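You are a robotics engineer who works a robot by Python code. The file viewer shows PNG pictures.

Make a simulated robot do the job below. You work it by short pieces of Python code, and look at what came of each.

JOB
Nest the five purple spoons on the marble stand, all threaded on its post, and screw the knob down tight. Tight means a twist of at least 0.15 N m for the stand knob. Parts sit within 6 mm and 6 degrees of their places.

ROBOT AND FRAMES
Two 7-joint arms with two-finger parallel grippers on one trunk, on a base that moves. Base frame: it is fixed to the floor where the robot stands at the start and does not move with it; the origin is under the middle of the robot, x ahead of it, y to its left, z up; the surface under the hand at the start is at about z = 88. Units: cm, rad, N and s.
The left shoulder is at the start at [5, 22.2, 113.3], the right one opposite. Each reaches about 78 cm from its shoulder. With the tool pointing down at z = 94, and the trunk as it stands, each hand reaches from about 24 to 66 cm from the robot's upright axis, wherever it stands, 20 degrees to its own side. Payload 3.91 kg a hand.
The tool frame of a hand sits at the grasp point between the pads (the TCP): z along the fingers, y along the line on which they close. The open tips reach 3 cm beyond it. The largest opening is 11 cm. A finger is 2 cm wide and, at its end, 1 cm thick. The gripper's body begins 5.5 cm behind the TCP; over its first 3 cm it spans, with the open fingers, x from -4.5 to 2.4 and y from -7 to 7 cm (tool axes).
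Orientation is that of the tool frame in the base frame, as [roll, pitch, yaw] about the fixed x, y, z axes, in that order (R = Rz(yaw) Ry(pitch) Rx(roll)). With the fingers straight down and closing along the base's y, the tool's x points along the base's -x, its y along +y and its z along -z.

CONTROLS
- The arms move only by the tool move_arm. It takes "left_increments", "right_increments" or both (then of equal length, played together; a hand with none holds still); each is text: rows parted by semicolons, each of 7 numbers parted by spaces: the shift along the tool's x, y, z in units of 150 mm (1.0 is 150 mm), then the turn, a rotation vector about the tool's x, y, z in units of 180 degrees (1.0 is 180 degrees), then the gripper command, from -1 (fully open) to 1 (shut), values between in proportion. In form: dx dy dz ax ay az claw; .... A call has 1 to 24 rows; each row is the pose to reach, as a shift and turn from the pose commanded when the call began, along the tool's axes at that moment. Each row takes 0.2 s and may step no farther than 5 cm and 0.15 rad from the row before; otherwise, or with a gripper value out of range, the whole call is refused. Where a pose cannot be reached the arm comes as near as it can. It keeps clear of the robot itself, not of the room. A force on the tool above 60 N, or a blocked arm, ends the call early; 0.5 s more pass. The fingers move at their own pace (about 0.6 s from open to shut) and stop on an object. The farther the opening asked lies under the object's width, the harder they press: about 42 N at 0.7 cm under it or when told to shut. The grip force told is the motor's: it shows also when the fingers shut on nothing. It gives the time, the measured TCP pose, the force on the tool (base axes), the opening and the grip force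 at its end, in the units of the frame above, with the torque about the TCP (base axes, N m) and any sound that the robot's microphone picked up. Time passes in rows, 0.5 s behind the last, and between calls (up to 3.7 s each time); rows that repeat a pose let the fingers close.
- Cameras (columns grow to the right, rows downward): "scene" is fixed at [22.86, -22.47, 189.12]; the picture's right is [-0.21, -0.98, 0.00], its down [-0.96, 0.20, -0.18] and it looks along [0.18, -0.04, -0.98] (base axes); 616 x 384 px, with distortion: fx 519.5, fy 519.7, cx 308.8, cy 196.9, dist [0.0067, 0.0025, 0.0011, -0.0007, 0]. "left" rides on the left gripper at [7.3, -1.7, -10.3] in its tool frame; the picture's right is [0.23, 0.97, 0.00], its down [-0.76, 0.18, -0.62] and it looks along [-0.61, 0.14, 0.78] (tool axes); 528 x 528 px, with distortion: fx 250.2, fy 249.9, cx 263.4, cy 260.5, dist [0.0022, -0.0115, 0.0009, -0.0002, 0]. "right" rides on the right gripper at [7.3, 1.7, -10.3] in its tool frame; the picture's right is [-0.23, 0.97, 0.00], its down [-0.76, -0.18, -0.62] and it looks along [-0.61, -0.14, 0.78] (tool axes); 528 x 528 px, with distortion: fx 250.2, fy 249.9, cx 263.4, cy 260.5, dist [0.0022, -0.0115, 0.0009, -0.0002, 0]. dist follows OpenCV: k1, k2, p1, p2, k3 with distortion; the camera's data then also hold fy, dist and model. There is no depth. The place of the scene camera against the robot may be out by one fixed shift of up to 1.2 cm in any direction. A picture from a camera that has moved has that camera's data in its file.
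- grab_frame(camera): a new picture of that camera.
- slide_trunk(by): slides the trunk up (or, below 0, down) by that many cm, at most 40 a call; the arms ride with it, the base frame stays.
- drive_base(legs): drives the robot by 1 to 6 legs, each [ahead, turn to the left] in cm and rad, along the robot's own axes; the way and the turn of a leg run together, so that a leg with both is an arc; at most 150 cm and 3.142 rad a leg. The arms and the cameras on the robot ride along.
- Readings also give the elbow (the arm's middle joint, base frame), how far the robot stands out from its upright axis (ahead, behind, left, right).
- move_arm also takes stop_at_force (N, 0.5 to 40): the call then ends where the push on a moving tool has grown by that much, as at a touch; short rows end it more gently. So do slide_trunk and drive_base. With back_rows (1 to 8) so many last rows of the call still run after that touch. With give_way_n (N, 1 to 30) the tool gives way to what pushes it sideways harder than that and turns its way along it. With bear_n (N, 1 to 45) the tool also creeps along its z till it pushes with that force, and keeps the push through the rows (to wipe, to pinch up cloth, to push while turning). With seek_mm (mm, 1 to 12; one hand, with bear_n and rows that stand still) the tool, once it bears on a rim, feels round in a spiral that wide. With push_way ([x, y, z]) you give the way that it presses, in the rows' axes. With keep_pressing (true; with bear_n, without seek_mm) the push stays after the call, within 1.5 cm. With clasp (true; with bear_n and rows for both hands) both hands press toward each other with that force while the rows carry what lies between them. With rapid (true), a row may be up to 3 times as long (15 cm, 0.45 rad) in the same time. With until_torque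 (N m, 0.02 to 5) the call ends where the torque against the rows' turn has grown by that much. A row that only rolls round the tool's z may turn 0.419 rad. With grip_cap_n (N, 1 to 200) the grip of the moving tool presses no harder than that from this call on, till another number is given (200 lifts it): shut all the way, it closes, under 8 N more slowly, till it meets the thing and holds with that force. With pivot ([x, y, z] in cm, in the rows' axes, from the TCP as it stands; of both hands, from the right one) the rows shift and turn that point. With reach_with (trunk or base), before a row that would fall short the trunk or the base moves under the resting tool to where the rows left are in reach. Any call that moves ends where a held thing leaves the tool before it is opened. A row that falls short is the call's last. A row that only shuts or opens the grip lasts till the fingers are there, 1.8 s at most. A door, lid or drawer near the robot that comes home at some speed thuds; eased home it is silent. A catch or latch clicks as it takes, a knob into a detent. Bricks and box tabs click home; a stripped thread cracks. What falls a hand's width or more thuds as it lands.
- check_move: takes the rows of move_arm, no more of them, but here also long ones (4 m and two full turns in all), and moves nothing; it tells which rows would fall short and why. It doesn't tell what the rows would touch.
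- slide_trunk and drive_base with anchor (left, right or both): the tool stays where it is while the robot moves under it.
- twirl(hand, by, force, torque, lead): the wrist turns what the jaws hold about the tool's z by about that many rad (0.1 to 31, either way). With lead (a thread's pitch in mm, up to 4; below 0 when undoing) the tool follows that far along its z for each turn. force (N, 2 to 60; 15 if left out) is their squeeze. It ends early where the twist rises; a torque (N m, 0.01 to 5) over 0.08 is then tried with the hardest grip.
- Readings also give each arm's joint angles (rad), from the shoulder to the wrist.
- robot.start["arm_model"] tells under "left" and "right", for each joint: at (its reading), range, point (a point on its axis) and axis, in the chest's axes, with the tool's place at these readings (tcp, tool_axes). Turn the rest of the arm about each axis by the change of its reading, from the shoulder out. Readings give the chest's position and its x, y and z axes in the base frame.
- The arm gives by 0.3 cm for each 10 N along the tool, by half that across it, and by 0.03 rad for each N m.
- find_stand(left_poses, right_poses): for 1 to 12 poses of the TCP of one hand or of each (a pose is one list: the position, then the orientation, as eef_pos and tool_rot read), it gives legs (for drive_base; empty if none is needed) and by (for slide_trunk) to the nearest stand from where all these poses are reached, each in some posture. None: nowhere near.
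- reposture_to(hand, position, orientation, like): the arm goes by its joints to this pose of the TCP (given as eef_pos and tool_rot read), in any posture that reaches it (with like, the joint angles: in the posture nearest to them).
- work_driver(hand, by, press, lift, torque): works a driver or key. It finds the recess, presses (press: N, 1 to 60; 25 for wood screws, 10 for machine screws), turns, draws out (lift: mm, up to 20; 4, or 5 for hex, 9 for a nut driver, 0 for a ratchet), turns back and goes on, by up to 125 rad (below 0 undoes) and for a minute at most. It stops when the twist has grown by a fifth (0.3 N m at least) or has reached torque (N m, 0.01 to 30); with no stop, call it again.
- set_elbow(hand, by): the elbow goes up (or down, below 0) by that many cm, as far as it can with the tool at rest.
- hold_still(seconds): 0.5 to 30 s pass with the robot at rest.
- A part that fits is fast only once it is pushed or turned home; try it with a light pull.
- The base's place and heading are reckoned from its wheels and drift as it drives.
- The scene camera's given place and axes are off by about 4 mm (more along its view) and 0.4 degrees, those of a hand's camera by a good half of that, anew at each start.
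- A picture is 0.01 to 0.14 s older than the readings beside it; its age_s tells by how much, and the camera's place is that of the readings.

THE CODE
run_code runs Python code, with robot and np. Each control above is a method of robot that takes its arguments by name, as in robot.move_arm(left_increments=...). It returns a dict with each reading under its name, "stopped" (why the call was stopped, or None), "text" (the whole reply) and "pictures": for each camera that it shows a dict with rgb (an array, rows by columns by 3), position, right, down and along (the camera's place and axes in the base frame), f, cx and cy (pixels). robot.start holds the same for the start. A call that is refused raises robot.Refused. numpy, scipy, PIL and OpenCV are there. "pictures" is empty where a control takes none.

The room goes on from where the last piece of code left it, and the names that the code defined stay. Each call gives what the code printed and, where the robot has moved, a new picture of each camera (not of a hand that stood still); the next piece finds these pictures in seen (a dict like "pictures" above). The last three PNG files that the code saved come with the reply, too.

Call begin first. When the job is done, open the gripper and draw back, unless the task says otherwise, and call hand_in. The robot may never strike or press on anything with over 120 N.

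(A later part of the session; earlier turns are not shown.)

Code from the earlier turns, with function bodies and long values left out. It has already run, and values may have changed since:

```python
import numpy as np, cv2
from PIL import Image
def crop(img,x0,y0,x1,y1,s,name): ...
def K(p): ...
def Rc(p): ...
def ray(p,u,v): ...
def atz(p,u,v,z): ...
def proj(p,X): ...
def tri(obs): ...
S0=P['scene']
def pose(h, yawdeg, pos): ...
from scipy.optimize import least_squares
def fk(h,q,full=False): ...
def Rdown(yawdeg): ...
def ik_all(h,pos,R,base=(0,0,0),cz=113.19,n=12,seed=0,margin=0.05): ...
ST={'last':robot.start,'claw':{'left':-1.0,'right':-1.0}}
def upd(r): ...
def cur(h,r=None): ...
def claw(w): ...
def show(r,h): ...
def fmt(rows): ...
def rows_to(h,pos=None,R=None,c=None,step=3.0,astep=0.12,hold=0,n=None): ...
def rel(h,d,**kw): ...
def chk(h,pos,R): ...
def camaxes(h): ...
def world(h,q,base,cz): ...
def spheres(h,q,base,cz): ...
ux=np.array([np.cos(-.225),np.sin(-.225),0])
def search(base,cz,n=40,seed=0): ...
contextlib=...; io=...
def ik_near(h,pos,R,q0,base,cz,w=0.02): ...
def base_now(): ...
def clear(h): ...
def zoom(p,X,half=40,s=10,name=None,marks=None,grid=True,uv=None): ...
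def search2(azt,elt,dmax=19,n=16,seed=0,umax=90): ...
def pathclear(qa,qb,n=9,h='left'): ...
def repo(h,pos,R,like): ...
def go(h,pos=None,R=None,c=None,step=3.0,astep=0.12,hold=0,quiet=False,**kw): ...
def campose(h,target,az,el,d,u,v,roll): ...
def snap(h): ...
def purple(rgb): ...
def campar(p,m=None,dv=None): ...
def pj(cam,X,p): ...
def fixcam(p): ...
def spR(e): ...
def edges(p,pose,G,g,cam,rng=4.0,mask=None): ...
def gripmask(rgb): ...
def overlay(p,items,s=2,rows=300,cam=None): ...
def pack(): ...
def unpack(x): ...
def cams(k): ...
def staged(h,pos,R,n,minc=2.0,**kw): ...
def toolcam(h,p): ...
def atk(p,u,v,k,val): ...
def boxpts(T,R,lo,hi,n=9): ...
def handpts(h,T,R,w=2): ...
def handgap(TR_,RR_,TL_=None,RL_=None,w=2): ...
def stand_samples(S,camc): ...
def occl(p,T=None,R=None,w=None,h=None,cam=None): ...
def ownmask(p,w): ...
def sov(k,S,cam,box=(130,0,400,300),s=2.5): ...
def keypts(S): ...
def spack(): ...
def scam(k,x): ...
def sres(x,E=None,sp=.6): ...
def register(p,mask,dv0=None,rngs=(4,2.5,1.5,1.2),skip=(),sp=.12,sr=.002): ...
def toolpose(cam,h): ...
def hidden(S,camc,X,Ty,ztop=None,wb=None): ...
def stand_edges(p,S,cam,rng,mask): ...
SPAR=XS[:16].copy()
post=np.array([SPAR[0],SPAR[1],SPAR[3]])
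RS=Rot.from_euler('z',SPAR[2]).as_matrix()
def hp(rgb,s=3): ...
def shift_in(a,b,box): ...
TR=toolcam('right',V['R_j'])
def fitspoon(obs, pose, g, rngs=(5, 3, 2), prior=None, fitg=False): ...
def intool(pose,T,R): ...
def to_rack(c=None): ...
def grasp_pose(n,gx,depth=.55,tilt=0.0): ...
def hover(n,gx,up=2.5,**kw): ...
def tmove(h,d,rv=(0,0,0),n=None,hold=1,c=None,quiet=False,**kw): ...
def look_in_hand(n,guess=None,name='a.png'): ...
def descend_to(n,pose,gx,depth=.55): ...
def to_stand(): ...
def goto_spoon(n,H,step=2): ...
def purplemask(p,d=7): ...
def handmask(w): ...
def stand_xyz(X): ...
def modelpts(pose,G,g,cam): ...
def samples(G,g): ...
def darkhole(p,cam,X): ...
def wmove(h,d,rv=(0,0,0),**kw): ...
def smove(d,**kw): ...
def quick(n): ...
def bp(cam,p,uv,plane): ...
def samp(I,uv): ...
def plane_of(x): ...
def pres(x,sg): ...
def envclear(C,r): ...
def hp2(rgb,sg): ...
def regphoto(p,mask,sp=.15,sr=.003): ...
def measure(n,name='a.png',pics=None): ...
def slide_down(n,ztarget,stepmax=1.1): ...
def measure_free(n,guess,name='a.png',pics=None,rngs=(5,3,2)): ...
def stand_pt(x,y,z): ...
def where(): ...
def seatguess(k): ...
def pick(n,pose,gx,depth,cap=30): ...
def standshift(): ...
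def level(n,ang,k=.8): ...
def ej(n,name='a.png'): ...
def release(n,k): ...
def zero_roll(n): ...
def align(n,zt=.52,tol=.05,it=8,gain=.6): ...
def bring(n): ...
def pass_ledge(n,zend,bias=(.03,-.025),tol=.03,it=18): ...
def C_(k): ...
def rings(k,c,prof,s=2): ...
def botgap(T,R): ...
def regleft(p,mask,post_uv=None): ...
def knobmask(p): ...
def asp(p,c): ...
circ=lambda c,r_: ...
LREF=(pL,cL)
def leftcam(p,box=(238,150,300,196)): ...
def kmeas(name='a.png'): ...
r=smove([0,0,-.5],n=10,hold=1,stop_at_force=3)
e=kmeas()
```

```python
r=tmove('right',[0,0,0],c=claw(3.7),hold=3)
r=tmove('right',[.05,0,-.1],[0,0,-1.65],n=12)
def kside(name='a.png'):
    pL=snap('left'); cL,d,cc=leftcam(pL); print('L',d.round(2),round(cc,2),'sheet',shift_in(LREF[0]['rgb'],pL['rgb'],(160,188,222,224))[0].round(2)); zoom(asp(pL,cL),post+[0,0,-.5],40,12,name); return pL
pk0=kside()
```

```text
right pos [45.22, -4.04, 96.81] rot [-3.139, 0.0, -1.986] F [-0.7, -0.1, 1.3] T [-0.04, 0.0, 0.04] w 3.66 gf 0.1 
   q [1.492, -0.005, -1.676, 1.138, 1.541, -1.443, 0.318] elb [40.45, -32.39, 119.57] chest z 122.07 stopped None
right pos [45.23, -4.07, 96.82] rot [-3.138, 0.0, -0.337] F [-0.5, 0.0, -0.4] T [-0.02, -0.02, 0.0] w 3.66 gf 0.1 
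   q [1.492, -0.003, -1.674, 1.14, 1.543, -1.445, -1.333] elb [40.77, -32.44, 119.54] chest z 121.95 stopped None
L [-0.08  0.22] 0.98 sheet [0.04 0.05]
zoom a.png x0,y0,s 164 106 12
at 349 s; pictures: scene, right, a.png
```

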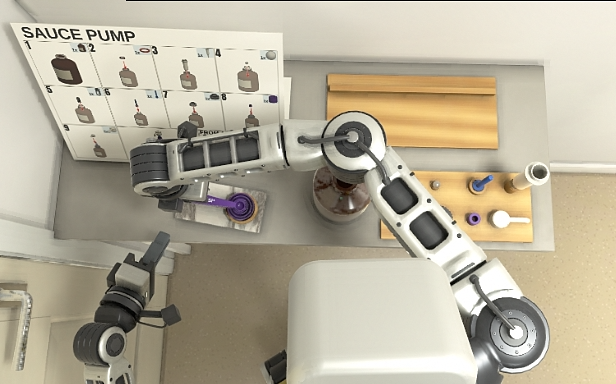

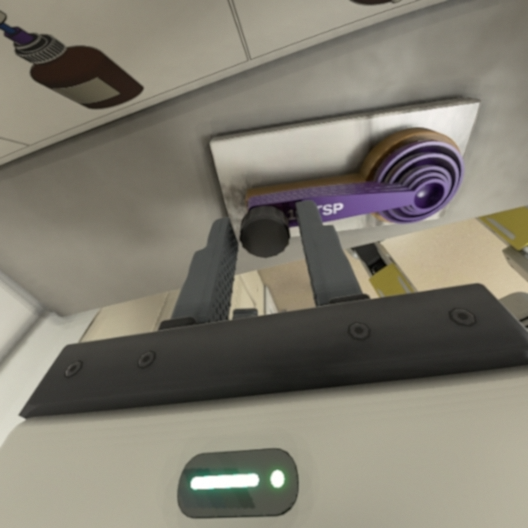

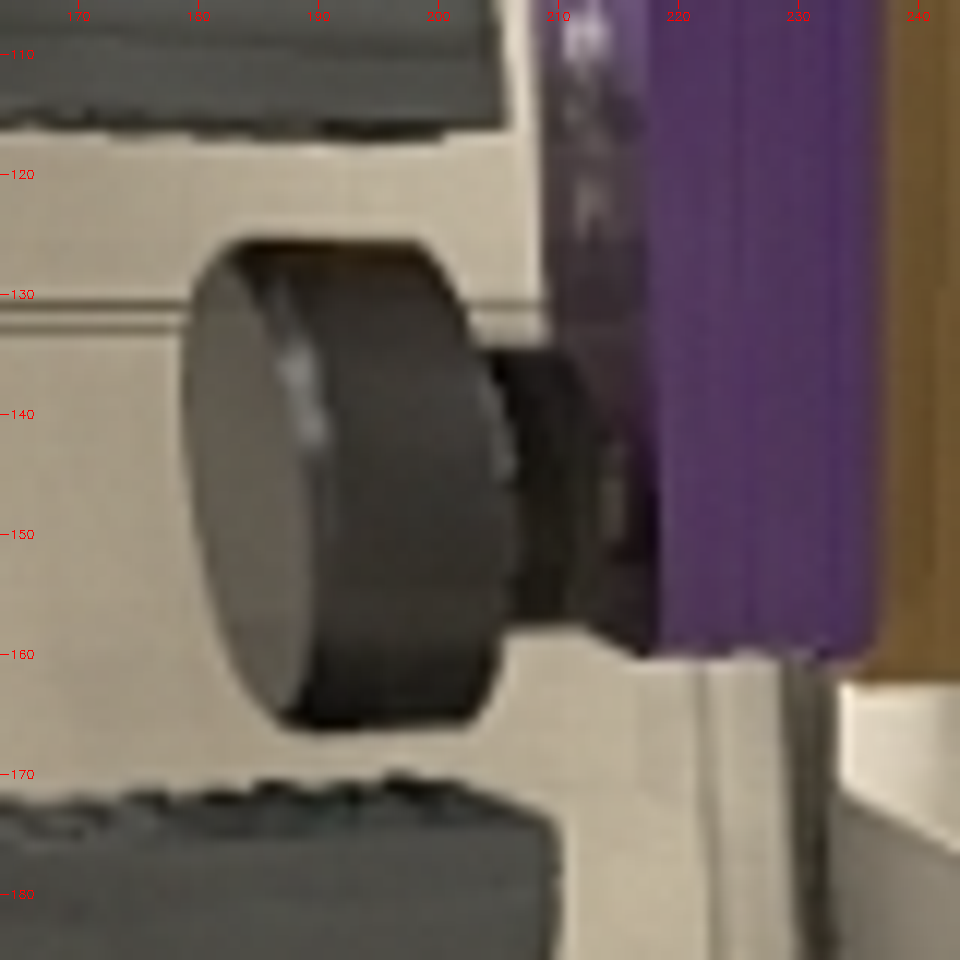

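```python
def kright(name='b.png',z=1.07):
    p=dict(TR); p['rgb']=snap('right')['rgb']; g=cv2.GaussianBlur(p['rgb'].astype(np.float32).mean(2),(0,0),.7)
    angs=np.radians(np.linspace(115,245,18)); c=np.array([0.,.05,z])
    for it in range(3):
        X=c+1.33*np.c_[np.cos(angs),np.sin(angs),0*angs]; uv=proj(TR,X); nn=proj(TR,c+1.43*np.c_[np.cos(angs),np.sin(angs),0*angs])-uv; nn/=np.linalg.norm(nn,axis=1)[:,None]; ss=np.arange(-5,5.1,.25); obs=[]
        for u_,n_ in zip(uv,nn):
            pr=samp(g,u_+ss[:,None]*n_); d=pr[4:]-pr[:-4]; obs.append(u_+n_*ss[2+d.argmax()])
        obs=np.array(obs); s=least_squares(lambda x:((proj(TR,np.r_[x,z]+1.33*np.c_[np.cos(angs),np.sin(angs),0*angs])-obs)*nn).sum(1),c[:2],loss='soft_l1',f_scale=.3,diff_step=None); c=np.r_[s.x,z]
    print('knob in tool (if top at z=%.2f)'%z,c[:2]); 
    with contextlib.redirect_stdout(io.StringIO()): zoom(p,None,45,9,name,uv=(266,232),marks=[(circ(c,1.33),(0,255,0)),(circ(np.array([0,.05,z]),1.33),(255,0,0))])
    return c
c=kright()
```

```text
knob in tool (if top at z=1.07) [ 0.007 -0.01 ]
at 349 s; pictures: b.png
```

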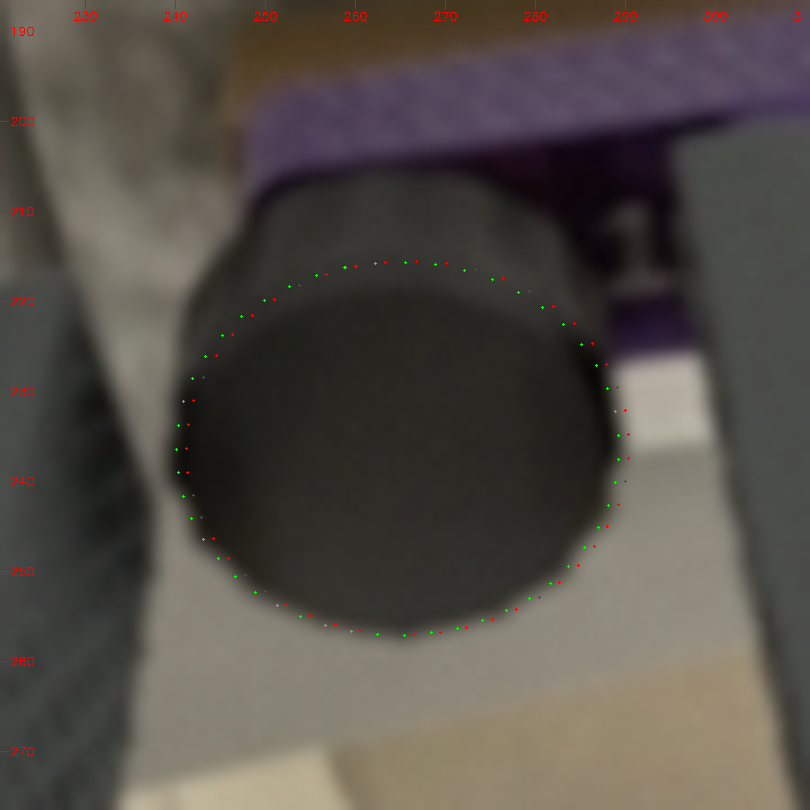

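```python
r=tmove('right',[0,-.05,0],n=1,quiet=True,grip_cap_n=200); c=kright()
r=upd(robot.twirl(hand='right',by=6.28,force=12,lead=1.0)); print(r['text']); ST['claw']['right']=claw(r['right_grip_width'])
pk1=kside()
```

```text
knob in tool (if top at z=1.07) [0.029 0.093]
clock: 366.5
left_eef_pos: [36.92, 3.04, 94.99]
left_tool_rot: [-2.105, 0.078, -2.172]
left_wrist_force: [0.0, -1.0, 0.0]
left_mean force: [-0.11, -0.09, -0.06]
left_torque: [-0.01, 0.01, 0.0]
left_grip_width: 0.38
left_grasp_force: 0.1
left_joint angles: [-0.031, 0.504, -0.133, 2.105, 1.037, -1.025, 0.932]
left_elbow: [-4.5, 12.1, 95.34]
right_eef_pos: [45.34, -3.87, 96.71]
right_tool_rot: [-3.138, -0.002, 2.807]
right_wrist_force: [-0.3, 0.6, -0.7]
right_mean force: [0.3, -0.14, -0.03]
right_torque: [0.0, 0.0, 0.02]
right_grip_width: 4.19
right_grasp_force: 0.0
right_joint angles: [1.154, -0.07, -1.121, 1.131, 0.979, -1.785, 1.695]
right_elbow: [37.97, -31.48, 110.78]
trunk travel left (down, up): [-46.1, 2.1]
robot x, y, heading: [1.15, -24.51, 0.322]
stands out: [53.6, 29.3, 43.1, 29.3]
chest position: [1.21, -24.22, 121.92]
chest axes: [[0.9483, 0.3175, 0.0], [-0.3175, 0.9483, 0.0], [0.0, 0.0, 1.0]]
fingers rolled: 6.283
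strokes: 3
L [-0.67  0.4 ] 0.97 sheet [0.14 0.1 ]
zoom a.png x0,y0,s 163 106 12
at 367 s; pictures: scene, right, b.png, a.png
```

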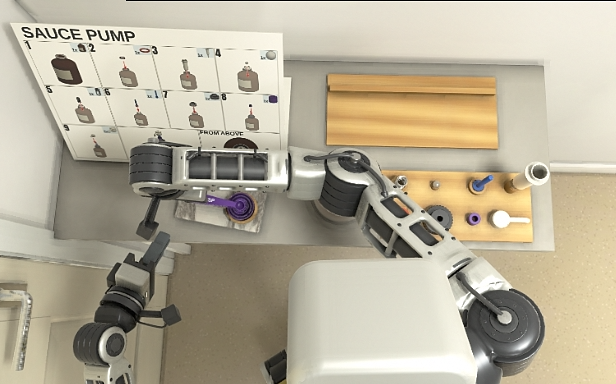

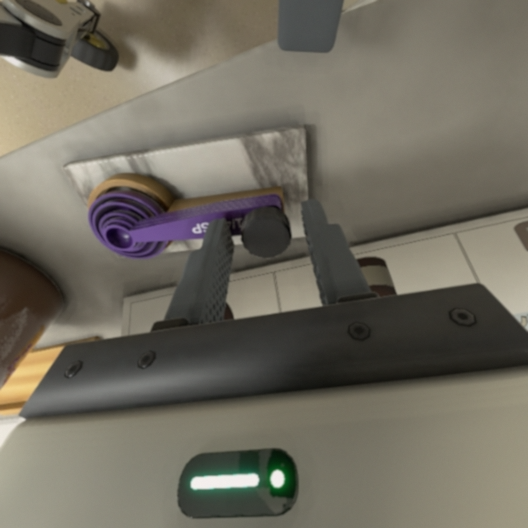

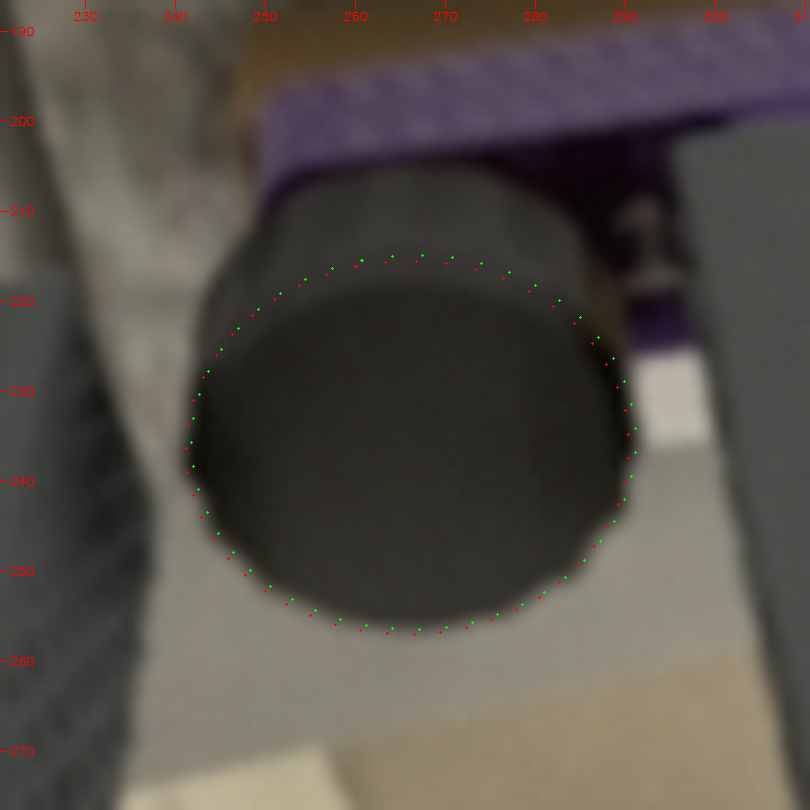

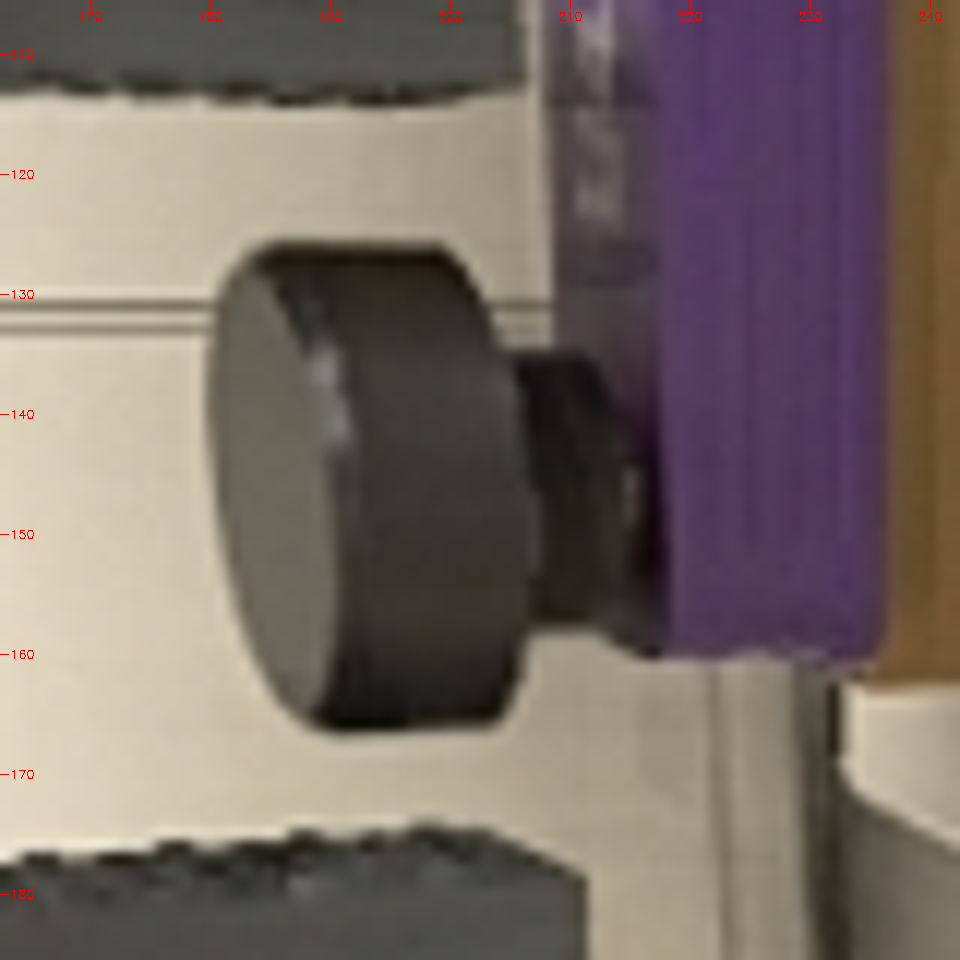

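```python
print(clear('right'))
r=upd(robot.set_elbow(hand='right',by=14)); show(r,'right'); print(clear('right'))
s=robot.grab_frame(camera='scene')['pictures']['scene']
Image.fromarray(np.hstack([cv2.resize(p['rgb'][140:250,280:410],None,fx=5,fy=5,interpolation=cv2.INTER_CUBIC) for p in (S0,s)])).save('a.png')
c=kright()
```

```text
{'wall': 18.1, 'back': 24.2, 'sheet': 7.6, 'tab': 3.7, 'bot': 0.8, 'hd': 18.9}
right pos [45.34, -3.89, 96.73] rot [-3.138, -0.002, 2.807] F [0.3, -0.2, 0.1] T [0.01, 0.02, 0.02] w 4.19 gf 0.1 
   q [1.696, -0.066, -2.011, 1.129, 1.892, -1.23, 1.77] elb [39.44, -30.86, 124.56] chest z 121.98 stopped None
{'wall': 18.1, 'back': 22.6, 'sheet': 7.5, 'tab': 3.8, 'bot': 13.7, 'hd': 19.0}
knob in tool (if top at z=1.07) [0.02  0.073]
at 368 s; pictures: scene, a.png, b.png
```

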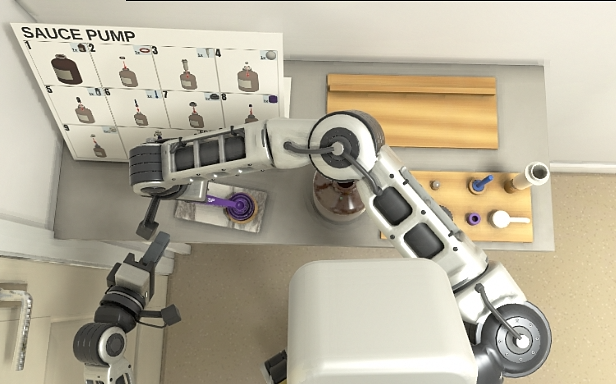

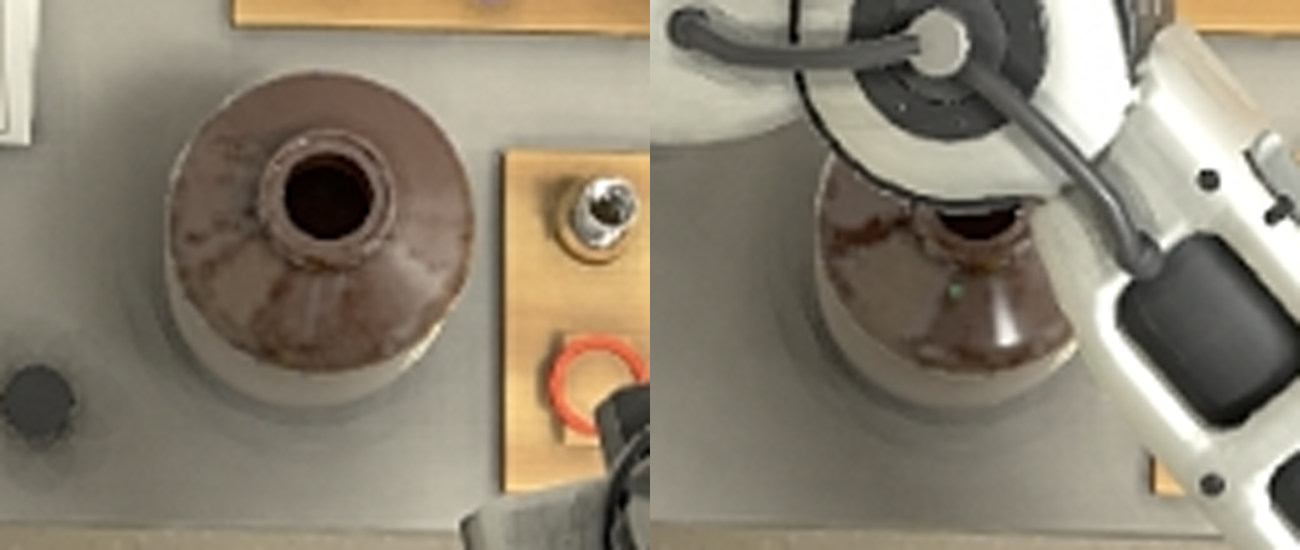

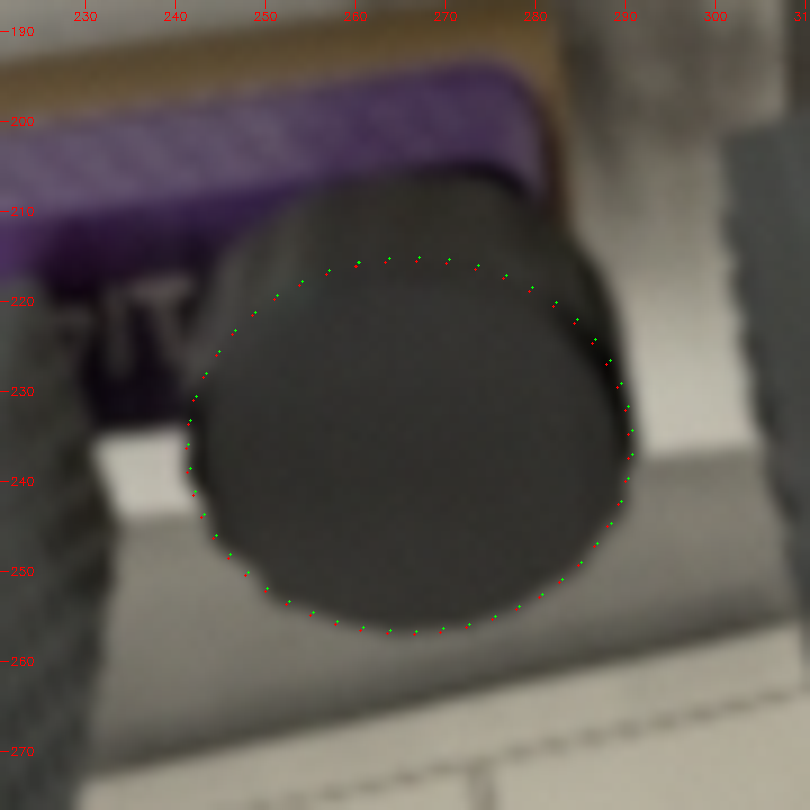

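```python
def roll(ang,c=None,per=.12,lead=0,hold=0,**kw):
    nn=max(1,int(np.ceil(abs(ang)/per))); assert nn+hold<=24
    r=tmove('right',[0,0,lead*ang/(2*np.pi)],[0,0,ang],n=nn,hold=hold,c=c,quiet=True,**kw); return r
def yaw_now(): return np.degrees(np.arctan2(*cur('right')[1][1::-1,0]))%360
def back_to(y):
    r=tmove('right',[0,0,0],c=claw(3.7),hold=2,quiet=True); d=(y-yaw_now())%360
    if d>300: d-=360
    r=roll(-np.radians(d),per=.2); return r
def stroke(ang,cap=15,tq=.08,per=.12):
    r=tmove('right',[0,0,0],c=1.0,hold=3,quiet=True,grip_cap_n=cap); y0=yaw_now(); print('gripped w',r['right_grip_width'],'gf',r['right_grasp_force'],'T',r['right_torque'],'F',r['right_wrist_force'])
    r=roll(ang,per=per,lead=.1,until_torque=tq); print('turned %.0f deg'%((y0-yaw_now()+20)%360-20),'T',r['right_torque'],'F',r['right_wrist_force'],'elbow',r['right_elbow'],r['stopped']); return r
r=back_to(341); print(clear('right'),r['right_elbow']); c=kright()
for k in range(2):
    r=stroke(2.8); stop=r['stopped']; r=back_to(341); pk=kside('a.png'); c=kright()
    if stop or clear('right')['bot']<6: break
```

```text
{'wall': 18.0, 'back': 19.5, 'sheet': 6.4, 'tab': 3.8, 'bot': 11.6, 'hd': 20.1} [40.37, -31.38, 121.82]
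knob in tool (if top at z=1.07) [0.169 0.061]
gripped w 2.67 gf 11.8 T [-0.02, 0.01, 0.01] F [0.1, -0.6, 0.1]
turned 161 deg T [0.07, 0.0, 0.02] F [-0.4, -3.2, 0.2] elbow [39.87, -31.12, 124.11] None
L [-0.08 -0.11] 0.98 sheet [-0.32  0.39]
zoom a.png x0,y0,s 164 106 12
knob in tool (if top at z=1.07) [-0.033  0.124]
gripped w 2.73 gf 12.4 T [0.04, -0.03, 0.02] F [-0.6, -2.3, 0.9]
turned 160 deg T [0.02, -0.02, 0.01] F [1.4, 1.7, 0.5] elbow [40.02, -30.97, 124.36] None
L [-0.75  2.29] 0.96 sheet [0.01 0.22]
zoom a.png x0,y0,s 163 108 12
knob in tool (if top at z=1.07) [ 0.006 -0.106]
at 396 s; pictures: scene, right, a.png, b.png
```

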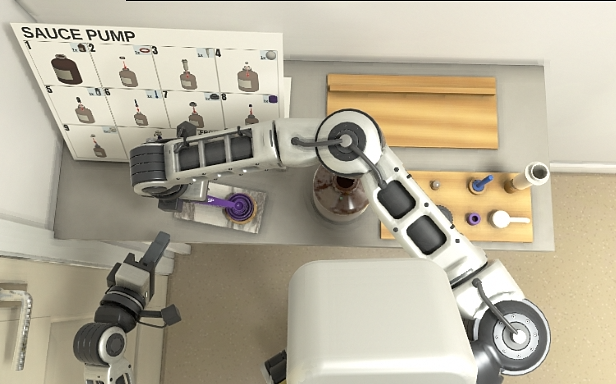

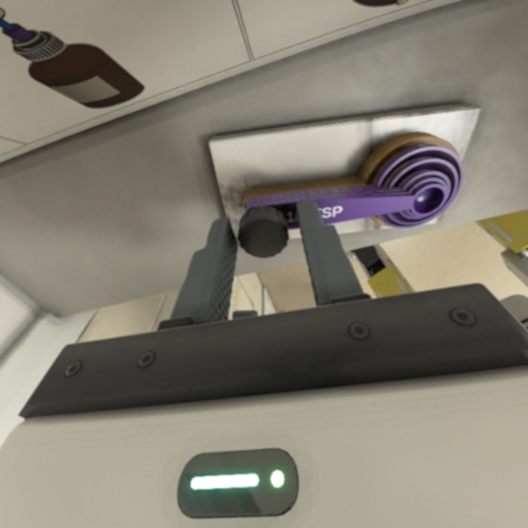

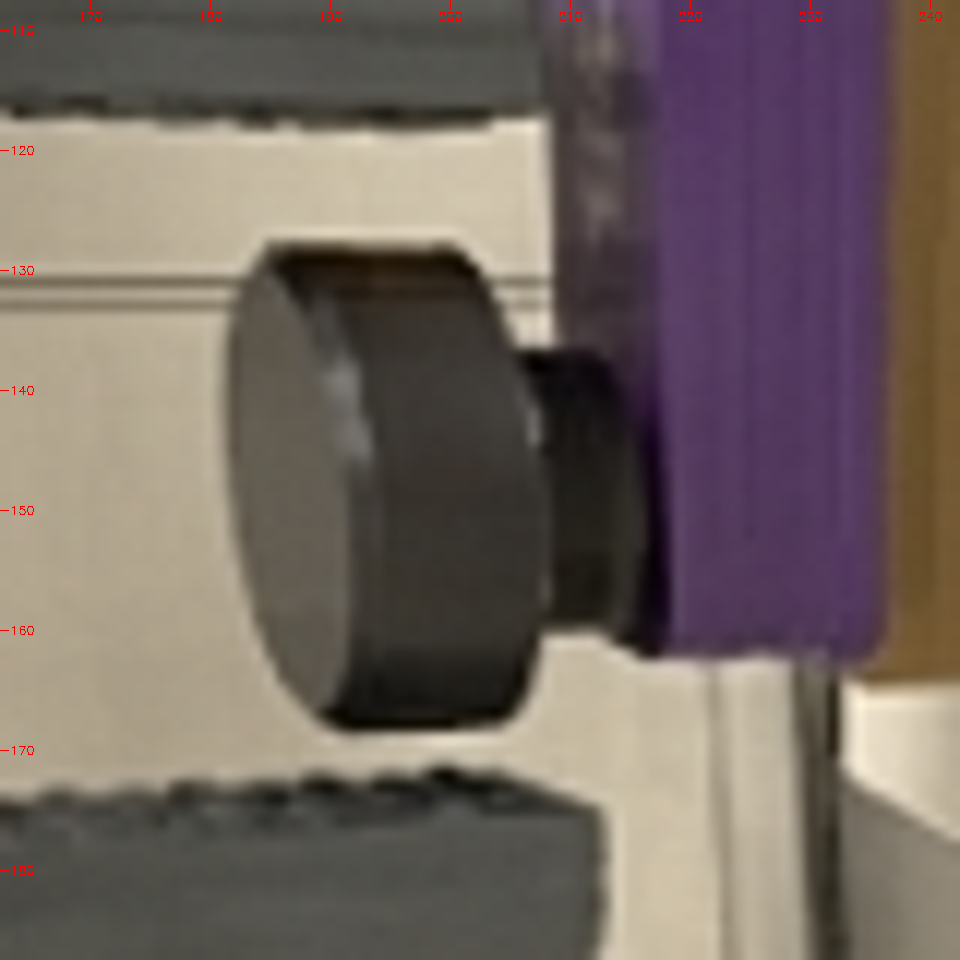

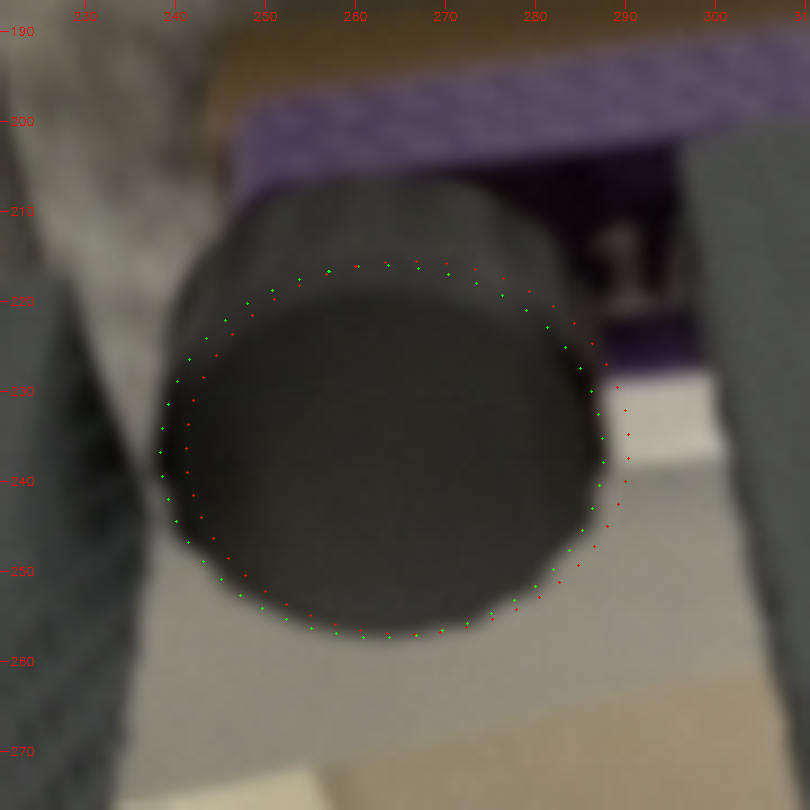

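```python
TLo,RLo=cur('left'); base,cz=base_now(); qc=np.array(ST['last']['left_joint angles']); Tr,_=cur('right')
print('tool axes in stand',(RS.T@RLo).round(2).T)
def presspose(x,y,tilt):
    z=RS@np.array([0,np.cos(tilt),-np.sin(tilt)]); xx=RS[:,0]; R=np.c_[xx,np.cross(z,xx),z]; edge=R@np.array([0,1.19*np.sign(-R[2,1]),2.5])
    return stand_pt(x,y,SPAR[6]-post[2])-edge,R
for x_,tl in ((5.3,32),(5.3,38),(5.3,45),(11,38)):
    T,R=presspose(x_,-3.1,np.radians(tl)); q,e=ik_near('left',T,R,qc,base,cz); C,rr=spheres('left',q,base,cz); H=handpts('left',T,R,.4)
    onT=(H-np.array([43,23.7,0]))@ux>-1
    print(x_,tl,T.round(1),q.round(2),'e%.2f'%e,{k:round(float(v),1) for k,v in envclear(C[2:],rr[2:]).items()},'minz over table',H[onT,2].min().round(1),'gaps',[float(handgap(Tr,Rdown(y),T,R,w=3.7)[0]) for y in range(160,360,30)])
```

```text
tool axes in stand [[ 0.98 -0.18 -0.08]
 [-0.16 -0.49 -0.86]
 [ 0.12  0.85 -0.51]]
5.3 32 [38.9 -7.1 92.1] [-0.1   0.11 -0.33  2.12  0.44 -1.04  1.18] e0.00 {'wall': 21.4, 'back': 32.0, 'sheet': 8.8, 'tab': -0.0, 'bot': 16.8, 'hd': 14.9} minz over table 88.8 gaps [1.5, 2.5, 1.9, 1.8, 1.4, 1.3, 1.5]
5.3 38 [39.1 -7.2 92.2] [-0.03  0.12 -0.37  2.13  0.38 -1.18  1.28] e0.00 {'wall': 21.6, 'back': 31.9, 'sheet': 8.7, 'tab': -0.0, 'bot': 15.9, 'hd': 15.0} minz over table 88.8 gaps [1.3, 1.6, 1.3, 0.9, 0.5, 0.5, 1.3]
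5.3 45 [39.4 -7.3 92.3] [ 0.07  0.13 -0.43  2.11  0.34 -1.35  1.37] e0.00 {'wall': 22.0, 'back': 31.7, 'sheet': 8.5, 'tab': -0.1, 'bot': 14.8, 'hd': 14.4} minz over table 88.8 gaps [0.9, 0.6, 0.7, 0.3, 0.2, 0.1, 0.7]
11 38 [ 36.8 -12.4  92.2] [-0.14  0.01 -0.48  2.19  0.18 -1.18  1.29] e0.00 {'wall': 27.2, 'back': 33.0, 'sheet': 9.4, 'tab': -0.0, 'bot': 12.2, 'hd': 20.0} minz over table 88.8 gaps [3.4, 3.1, 3.2, 3.8, 2.6, 2.8, 2.0]
at 396 s; pictures: none, as the robot has not moved
```

```python
def stoppose(x,y,tilt=np.radians(25)):
    z=RS@np.array([0,np.cos(tilt),-np.sin(tilt)]); xx=RS[:,0]; R=np.c_[xx,np.cross(z,xx),z]
    return stand_pt(x,y,SPAR[6]-post[2]+.1)-R@np.array([0,0,2.5]),R
T,R=stoppose(11.3,-4.0); q,e=ik_near('left',T,R,qc,base,cz); C,rr=spheres('left',q,base,cz)
print(T,q.round(2),e,'gaps',[float(handgap(Tr,Rdown(y),T,R,w=3.7)[0]) for y in range(160,360,30)])
real=np.vstack([boxpts(T,R,[-1,-1.2,.4],[1,1.2,2.5],7),boxpts(T,R,[-1.1,-1.95,-5.5],[1.1,1.95,.4],12),boxpts(T,R,[-4.5,-5.8,-13],[2.5,5.8,-5.5],9)])
s_=(real-np.array([43,23.7,0]))@ux; print('min z over table',real[s_>-.7,2].min(),'body to edge',s_[-729:].max())
Y=(real-post)@RS; print('to ring',(np.hypot(Y[:,0]-9.5,Y[:,1])-3.0).min())
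T1,_=stoppose(11.3,-7.0); chk('left',T1+[0,0,2],R)
```

```text
[ 34.911 -11.868  90.875] [-0.36  0.01 -0.38  2.17  0.41 -0.81  1.  ] 4.074517088651845e-05 gaps [7.1, 7.4, 7.5, 6.0, 6.2, 5.3, 5.9]
min z over table 88.73083347932926 body to edge -1.5752094358049702
to ring 0.5833026118812414
every row is in reach
at 396 s; pictures: scene
```

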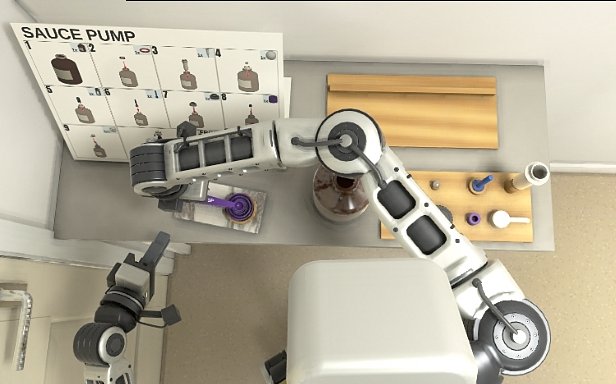

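```python
import inspect
r=robot.hold_still(seconds=0.5)
print(r['text'])
from PIL import Image
for c in ['scene','left','right']:
    p=robot.grab_frame(camera=c)['pictures'][c]
    Image.fromarray(p['rgb']).resize((p['rgb'].shape[1]*2,p['rgb'].shape[0]*2),Image.LANCZOS).save(f'{c}_now.png')
```

```text
clock: 396.1
left_eef_pos: [36.92, 3.04, 94.99]
left_tool_rot: [-2.105, 0.078, -2.172]
left_wrist_force: [-1.1, 0.3, -0.4]
left_mean force: [-0.27, 0.29, -0.29]
left_torque: [-0.03, 0.0, 0.02]
left_grip_width: 0.38
left_grasp_force: 0.1
left_joint angles: [-0.033, 0.503, -0.133, 2.103, 1.037, -1.023, 0.93]
left_elbow: [-4.44, 12.4, 95.65]
right_eef_pos: [45.28, -4.08, 96.57]
right_tool_rot: [3.141, 0.0, -0.33]
right_wrist_force: [1.0, -0.2, -0.2]
right_mean force: [-0.02, -0.56, -0.18]
right_torque: [0.01, 0.01, -0.02]
right_grip_width: 3.74
right_grasp_force: 0.1
right_joint angles: [1.593, -0.026, -1.843, 1.131, 1.709, -1.335, -1.351]
right_elbow: [40.35, -31.74, 121.98]
trunk travel left (down, up): [-46.1, 2.1]
robot x, y, heading: [1.15, -24.51, 0.322]
stands out: [55.4, 29.3, 43.0, 29.3]
chest position: [1.31, -24.1, 121.91]
chest axes: [[0.9483, 0.3175, 0.0], [-0.3175, 0.9483, 0.0], [0.0, 0.0, 1.0]]
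at 396 s; pictures: scene, scene_now.png, left_now.png, right_now.png
```

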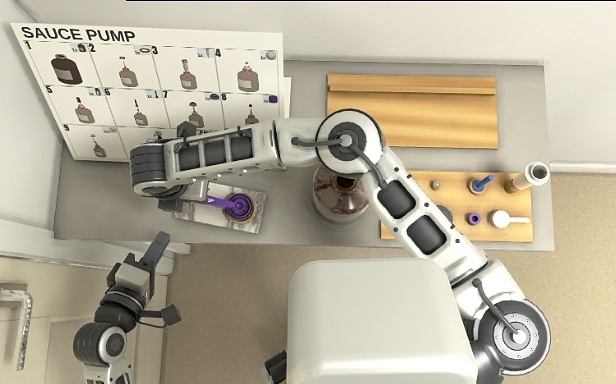

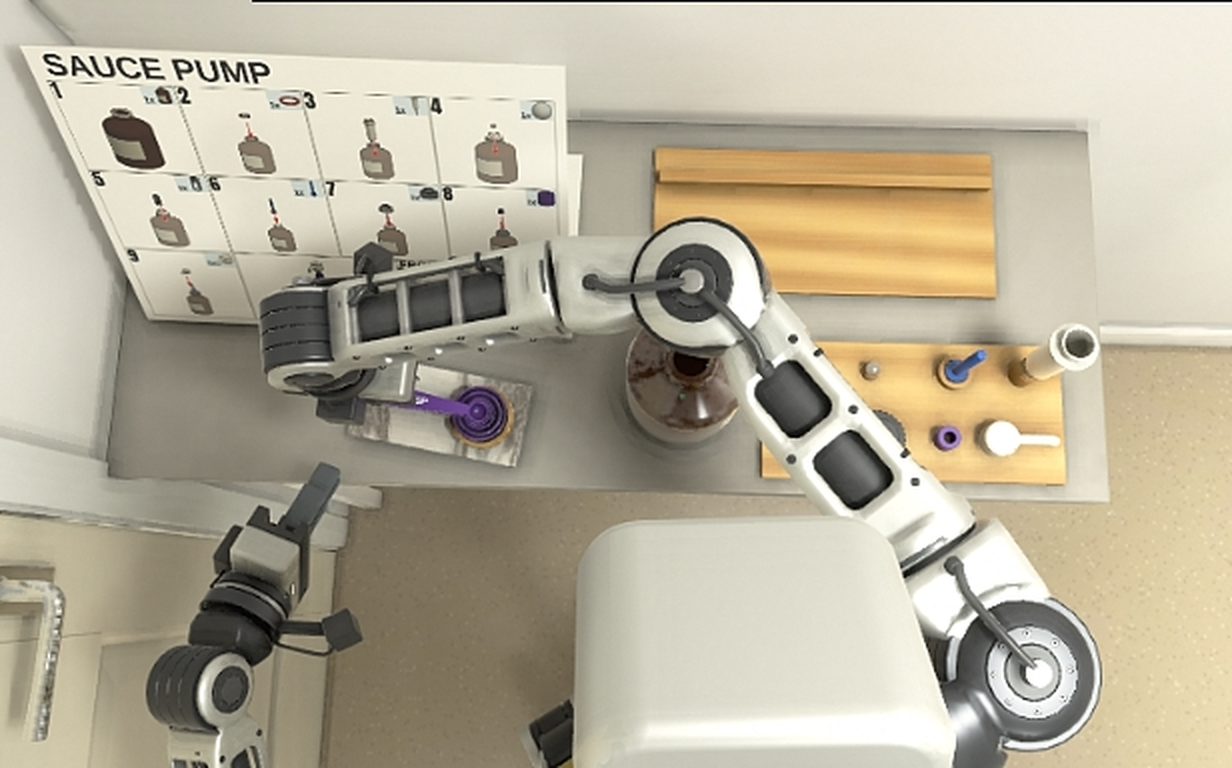

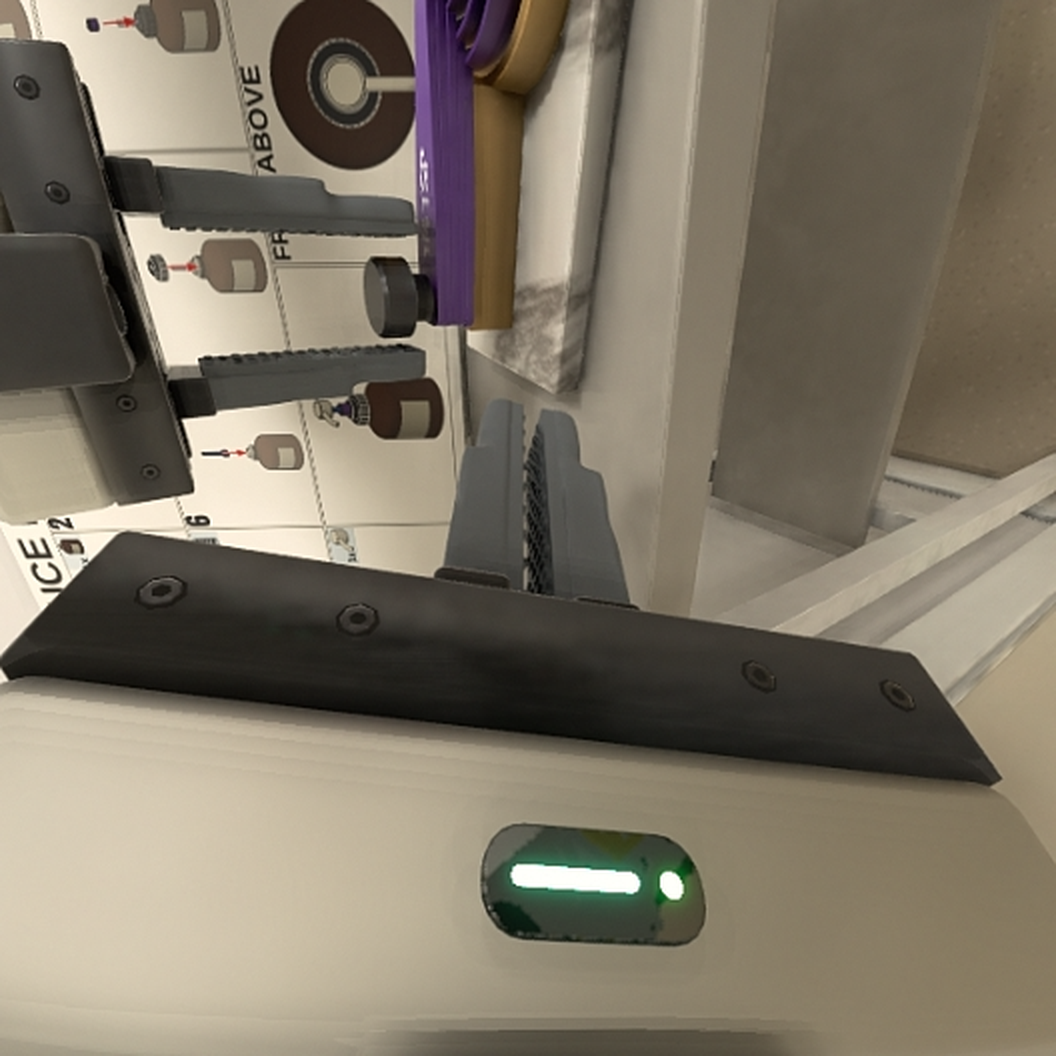

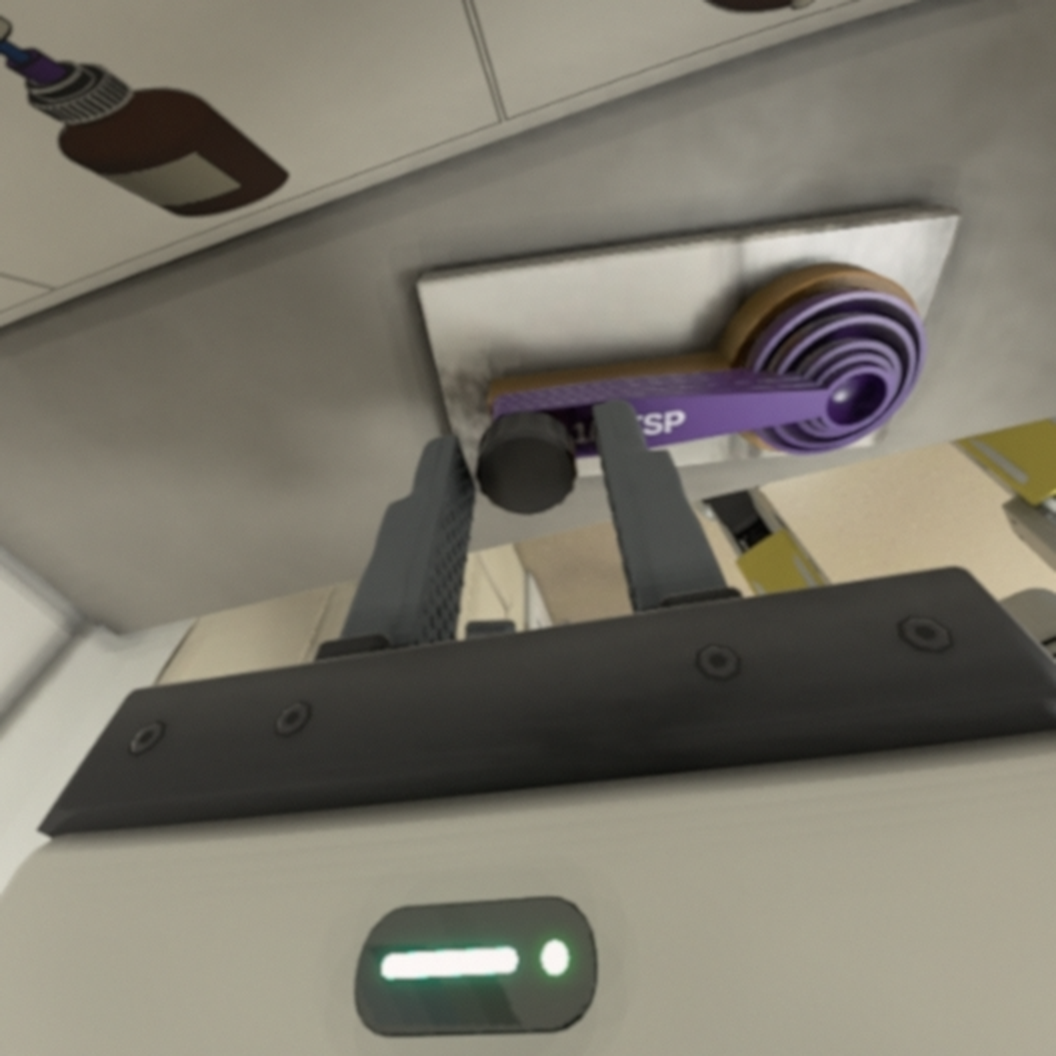

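```python
upd(r)
print(kright())
print(kside())
print(cur('right')[0], yaw_now())
print(clear('right'))
```

```text
knob in tool (if top at z=1.07) [ 0.062 -0.101]
[ 0.062 -0.101  1.07 ]
L [-0.63  2.3 ] 0.96 sheet [0.1 0.2]
zoom a.png x0,y0,s 164 108 12
{'position': array([ 25.87,   1.19, 100.88]), 'right': array([-0.501,  0.148, -0.853]), 'down': array([-0.095,  0.97 ,  0.224]), 'along': array([ 0.86 ,  0.194, -0.471]), 'f': 250.2, 'cx': 263.4, 'cy': 260.5, 'fy': 249.9, 'dist': array([ 0.002, -0.011,  0.001, -0.   ,  0.   ]), 'model': 'radial', 'age_s': 0.052, 'rgb': array([[[152, 133, 112],
        [151, 132, 112],
        [150, 132, 112],
        ...,
        [119, 105,  84],
        [124, 110,  87],
        [126, 112,  88]],

       [[152, 133, 112],
        [152, 133, 113],
        [152, 133, 114],
        ...,
        [119, 105,  83],
        [124, 110,  87],
        [127, 112,  88]],

       [[153, 133, 113],
        [151, 132, 112],
        [151, 132, 113],
        ...,
        [122, 108,  85],
        [125, 110,  87],
        [127, 111,  88]],

       ...,

       [[160, 152, 133],
        [161, 152, 133],
        [160, 152, 132],
        ...,
        [147, 134, 110],
        [147, 134, 111],
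        [148, 135, 111]],

       [[159, 151, 132],
        [159, 151, 132],
        [159, 150, 131],
        ...,
        [148, 135, 111],
        [147, 135, 111],
        [146, 134, 111]],

       [[159, 151, 132],
        [159, 151, 131],
        [158, 150, 130],
        ...,
        [148, 135, 111],
        [148, 134, 111],
        [147, 134, 111]]], shape=(528, 528, 3), dtype=uint8), 'T': array([36.92,  3.04, 94.99]), 'R': array([[-0.564, -0.382,  0.732],
       [-0.822,  0.343, -0.454],
       [-0.078, -0.858, -0.508]]), 'hand': 'left'}
[45.28 -4.08 96.57] 341.09239276068286
{'wall': 17.8, 'back': 19.4, 'sheet': 6.2, 'tab': 3.6, 'bot': 11.5, 'hd': 20.1}
at 396 s; pictures: b.png, a.png
```

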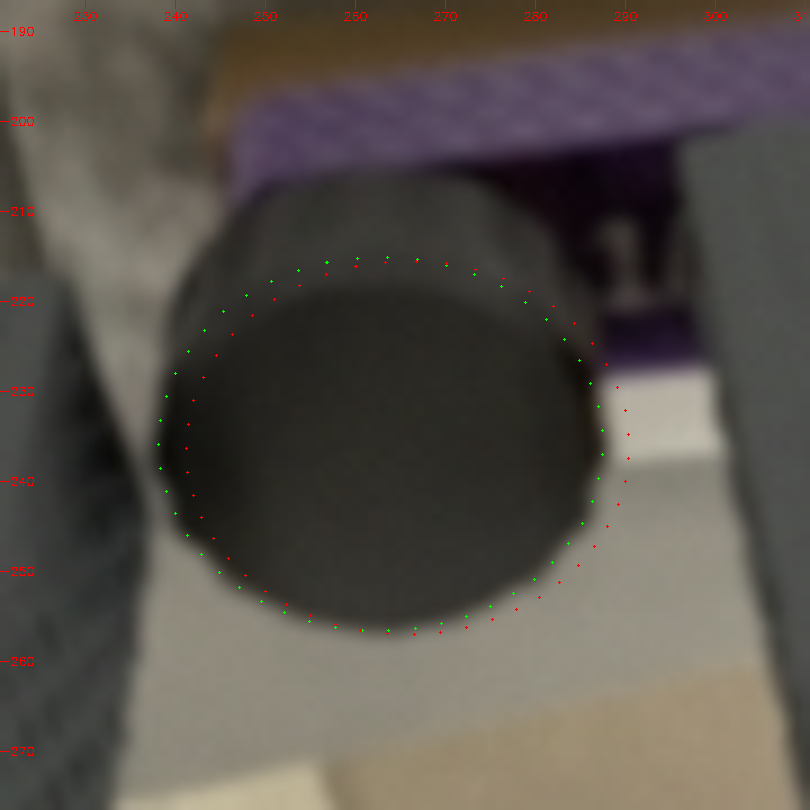

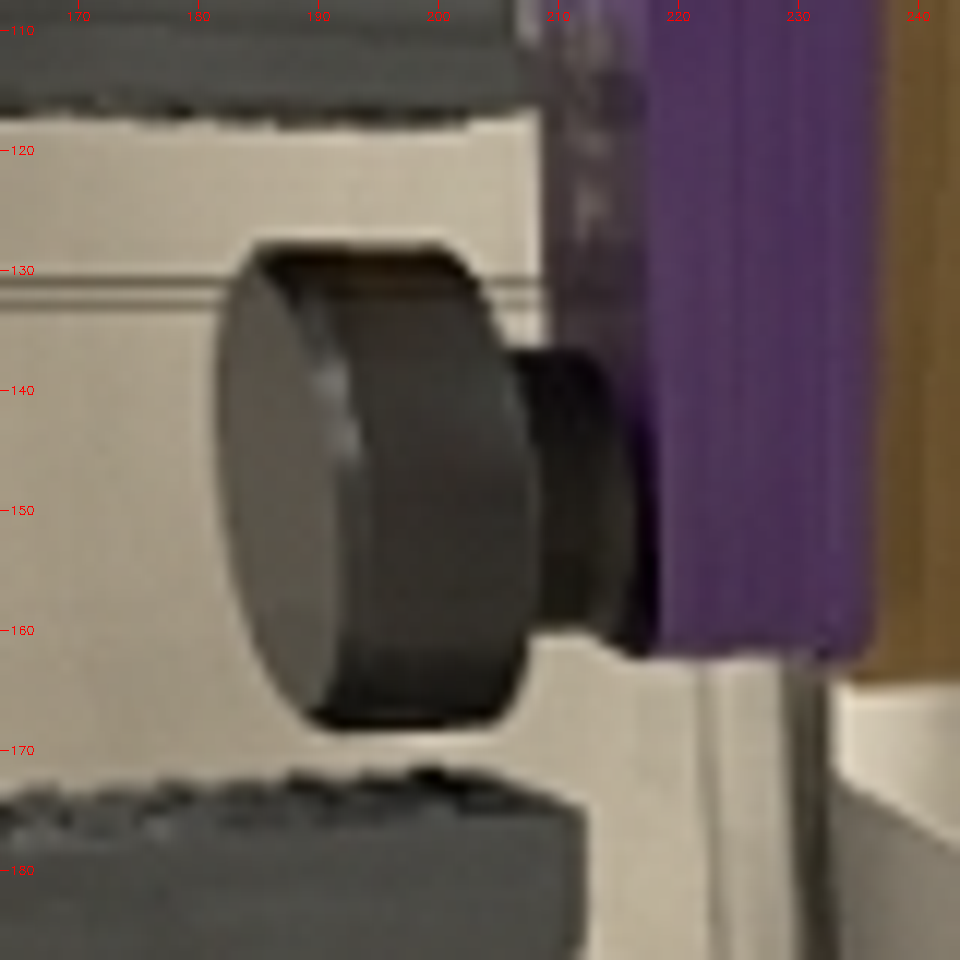

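```python
r=tmove('right',[0.03,-0.10,0],hold=2,quiet=True)
print(cur('right')[0]); c=kright()
T,R=cur('right'); TL,RL=cur('left')
for y in range(341,170,-15):
    print(y, np.round(handgap(T,Rdown(y),TL,RL,3.7),1), end=' | ')
print(r['right_elbow'])
```

```text
[45.32 -3.91 96.6 ]
knob in tool (if top at z=1.07) [ 0.064 -0.006]
Traceback (most recent call last):
  File "code103", line 6, in <module>
    print(y, np.round(handgap(T,Rdown(y),TL,RL,3.7),1), end=' | ')
             ~~~~~~~~^^^^^^^^^^^^^^^^^^^^^^^^^^^^^^^^^
ValueError: setting an array element with a sequence. The requested array has an inhomogeneous shape after 1 dimensions. The detected shape was (3,) + inhomogeneous part.
at 397 s; pictures: scene, b.png
```

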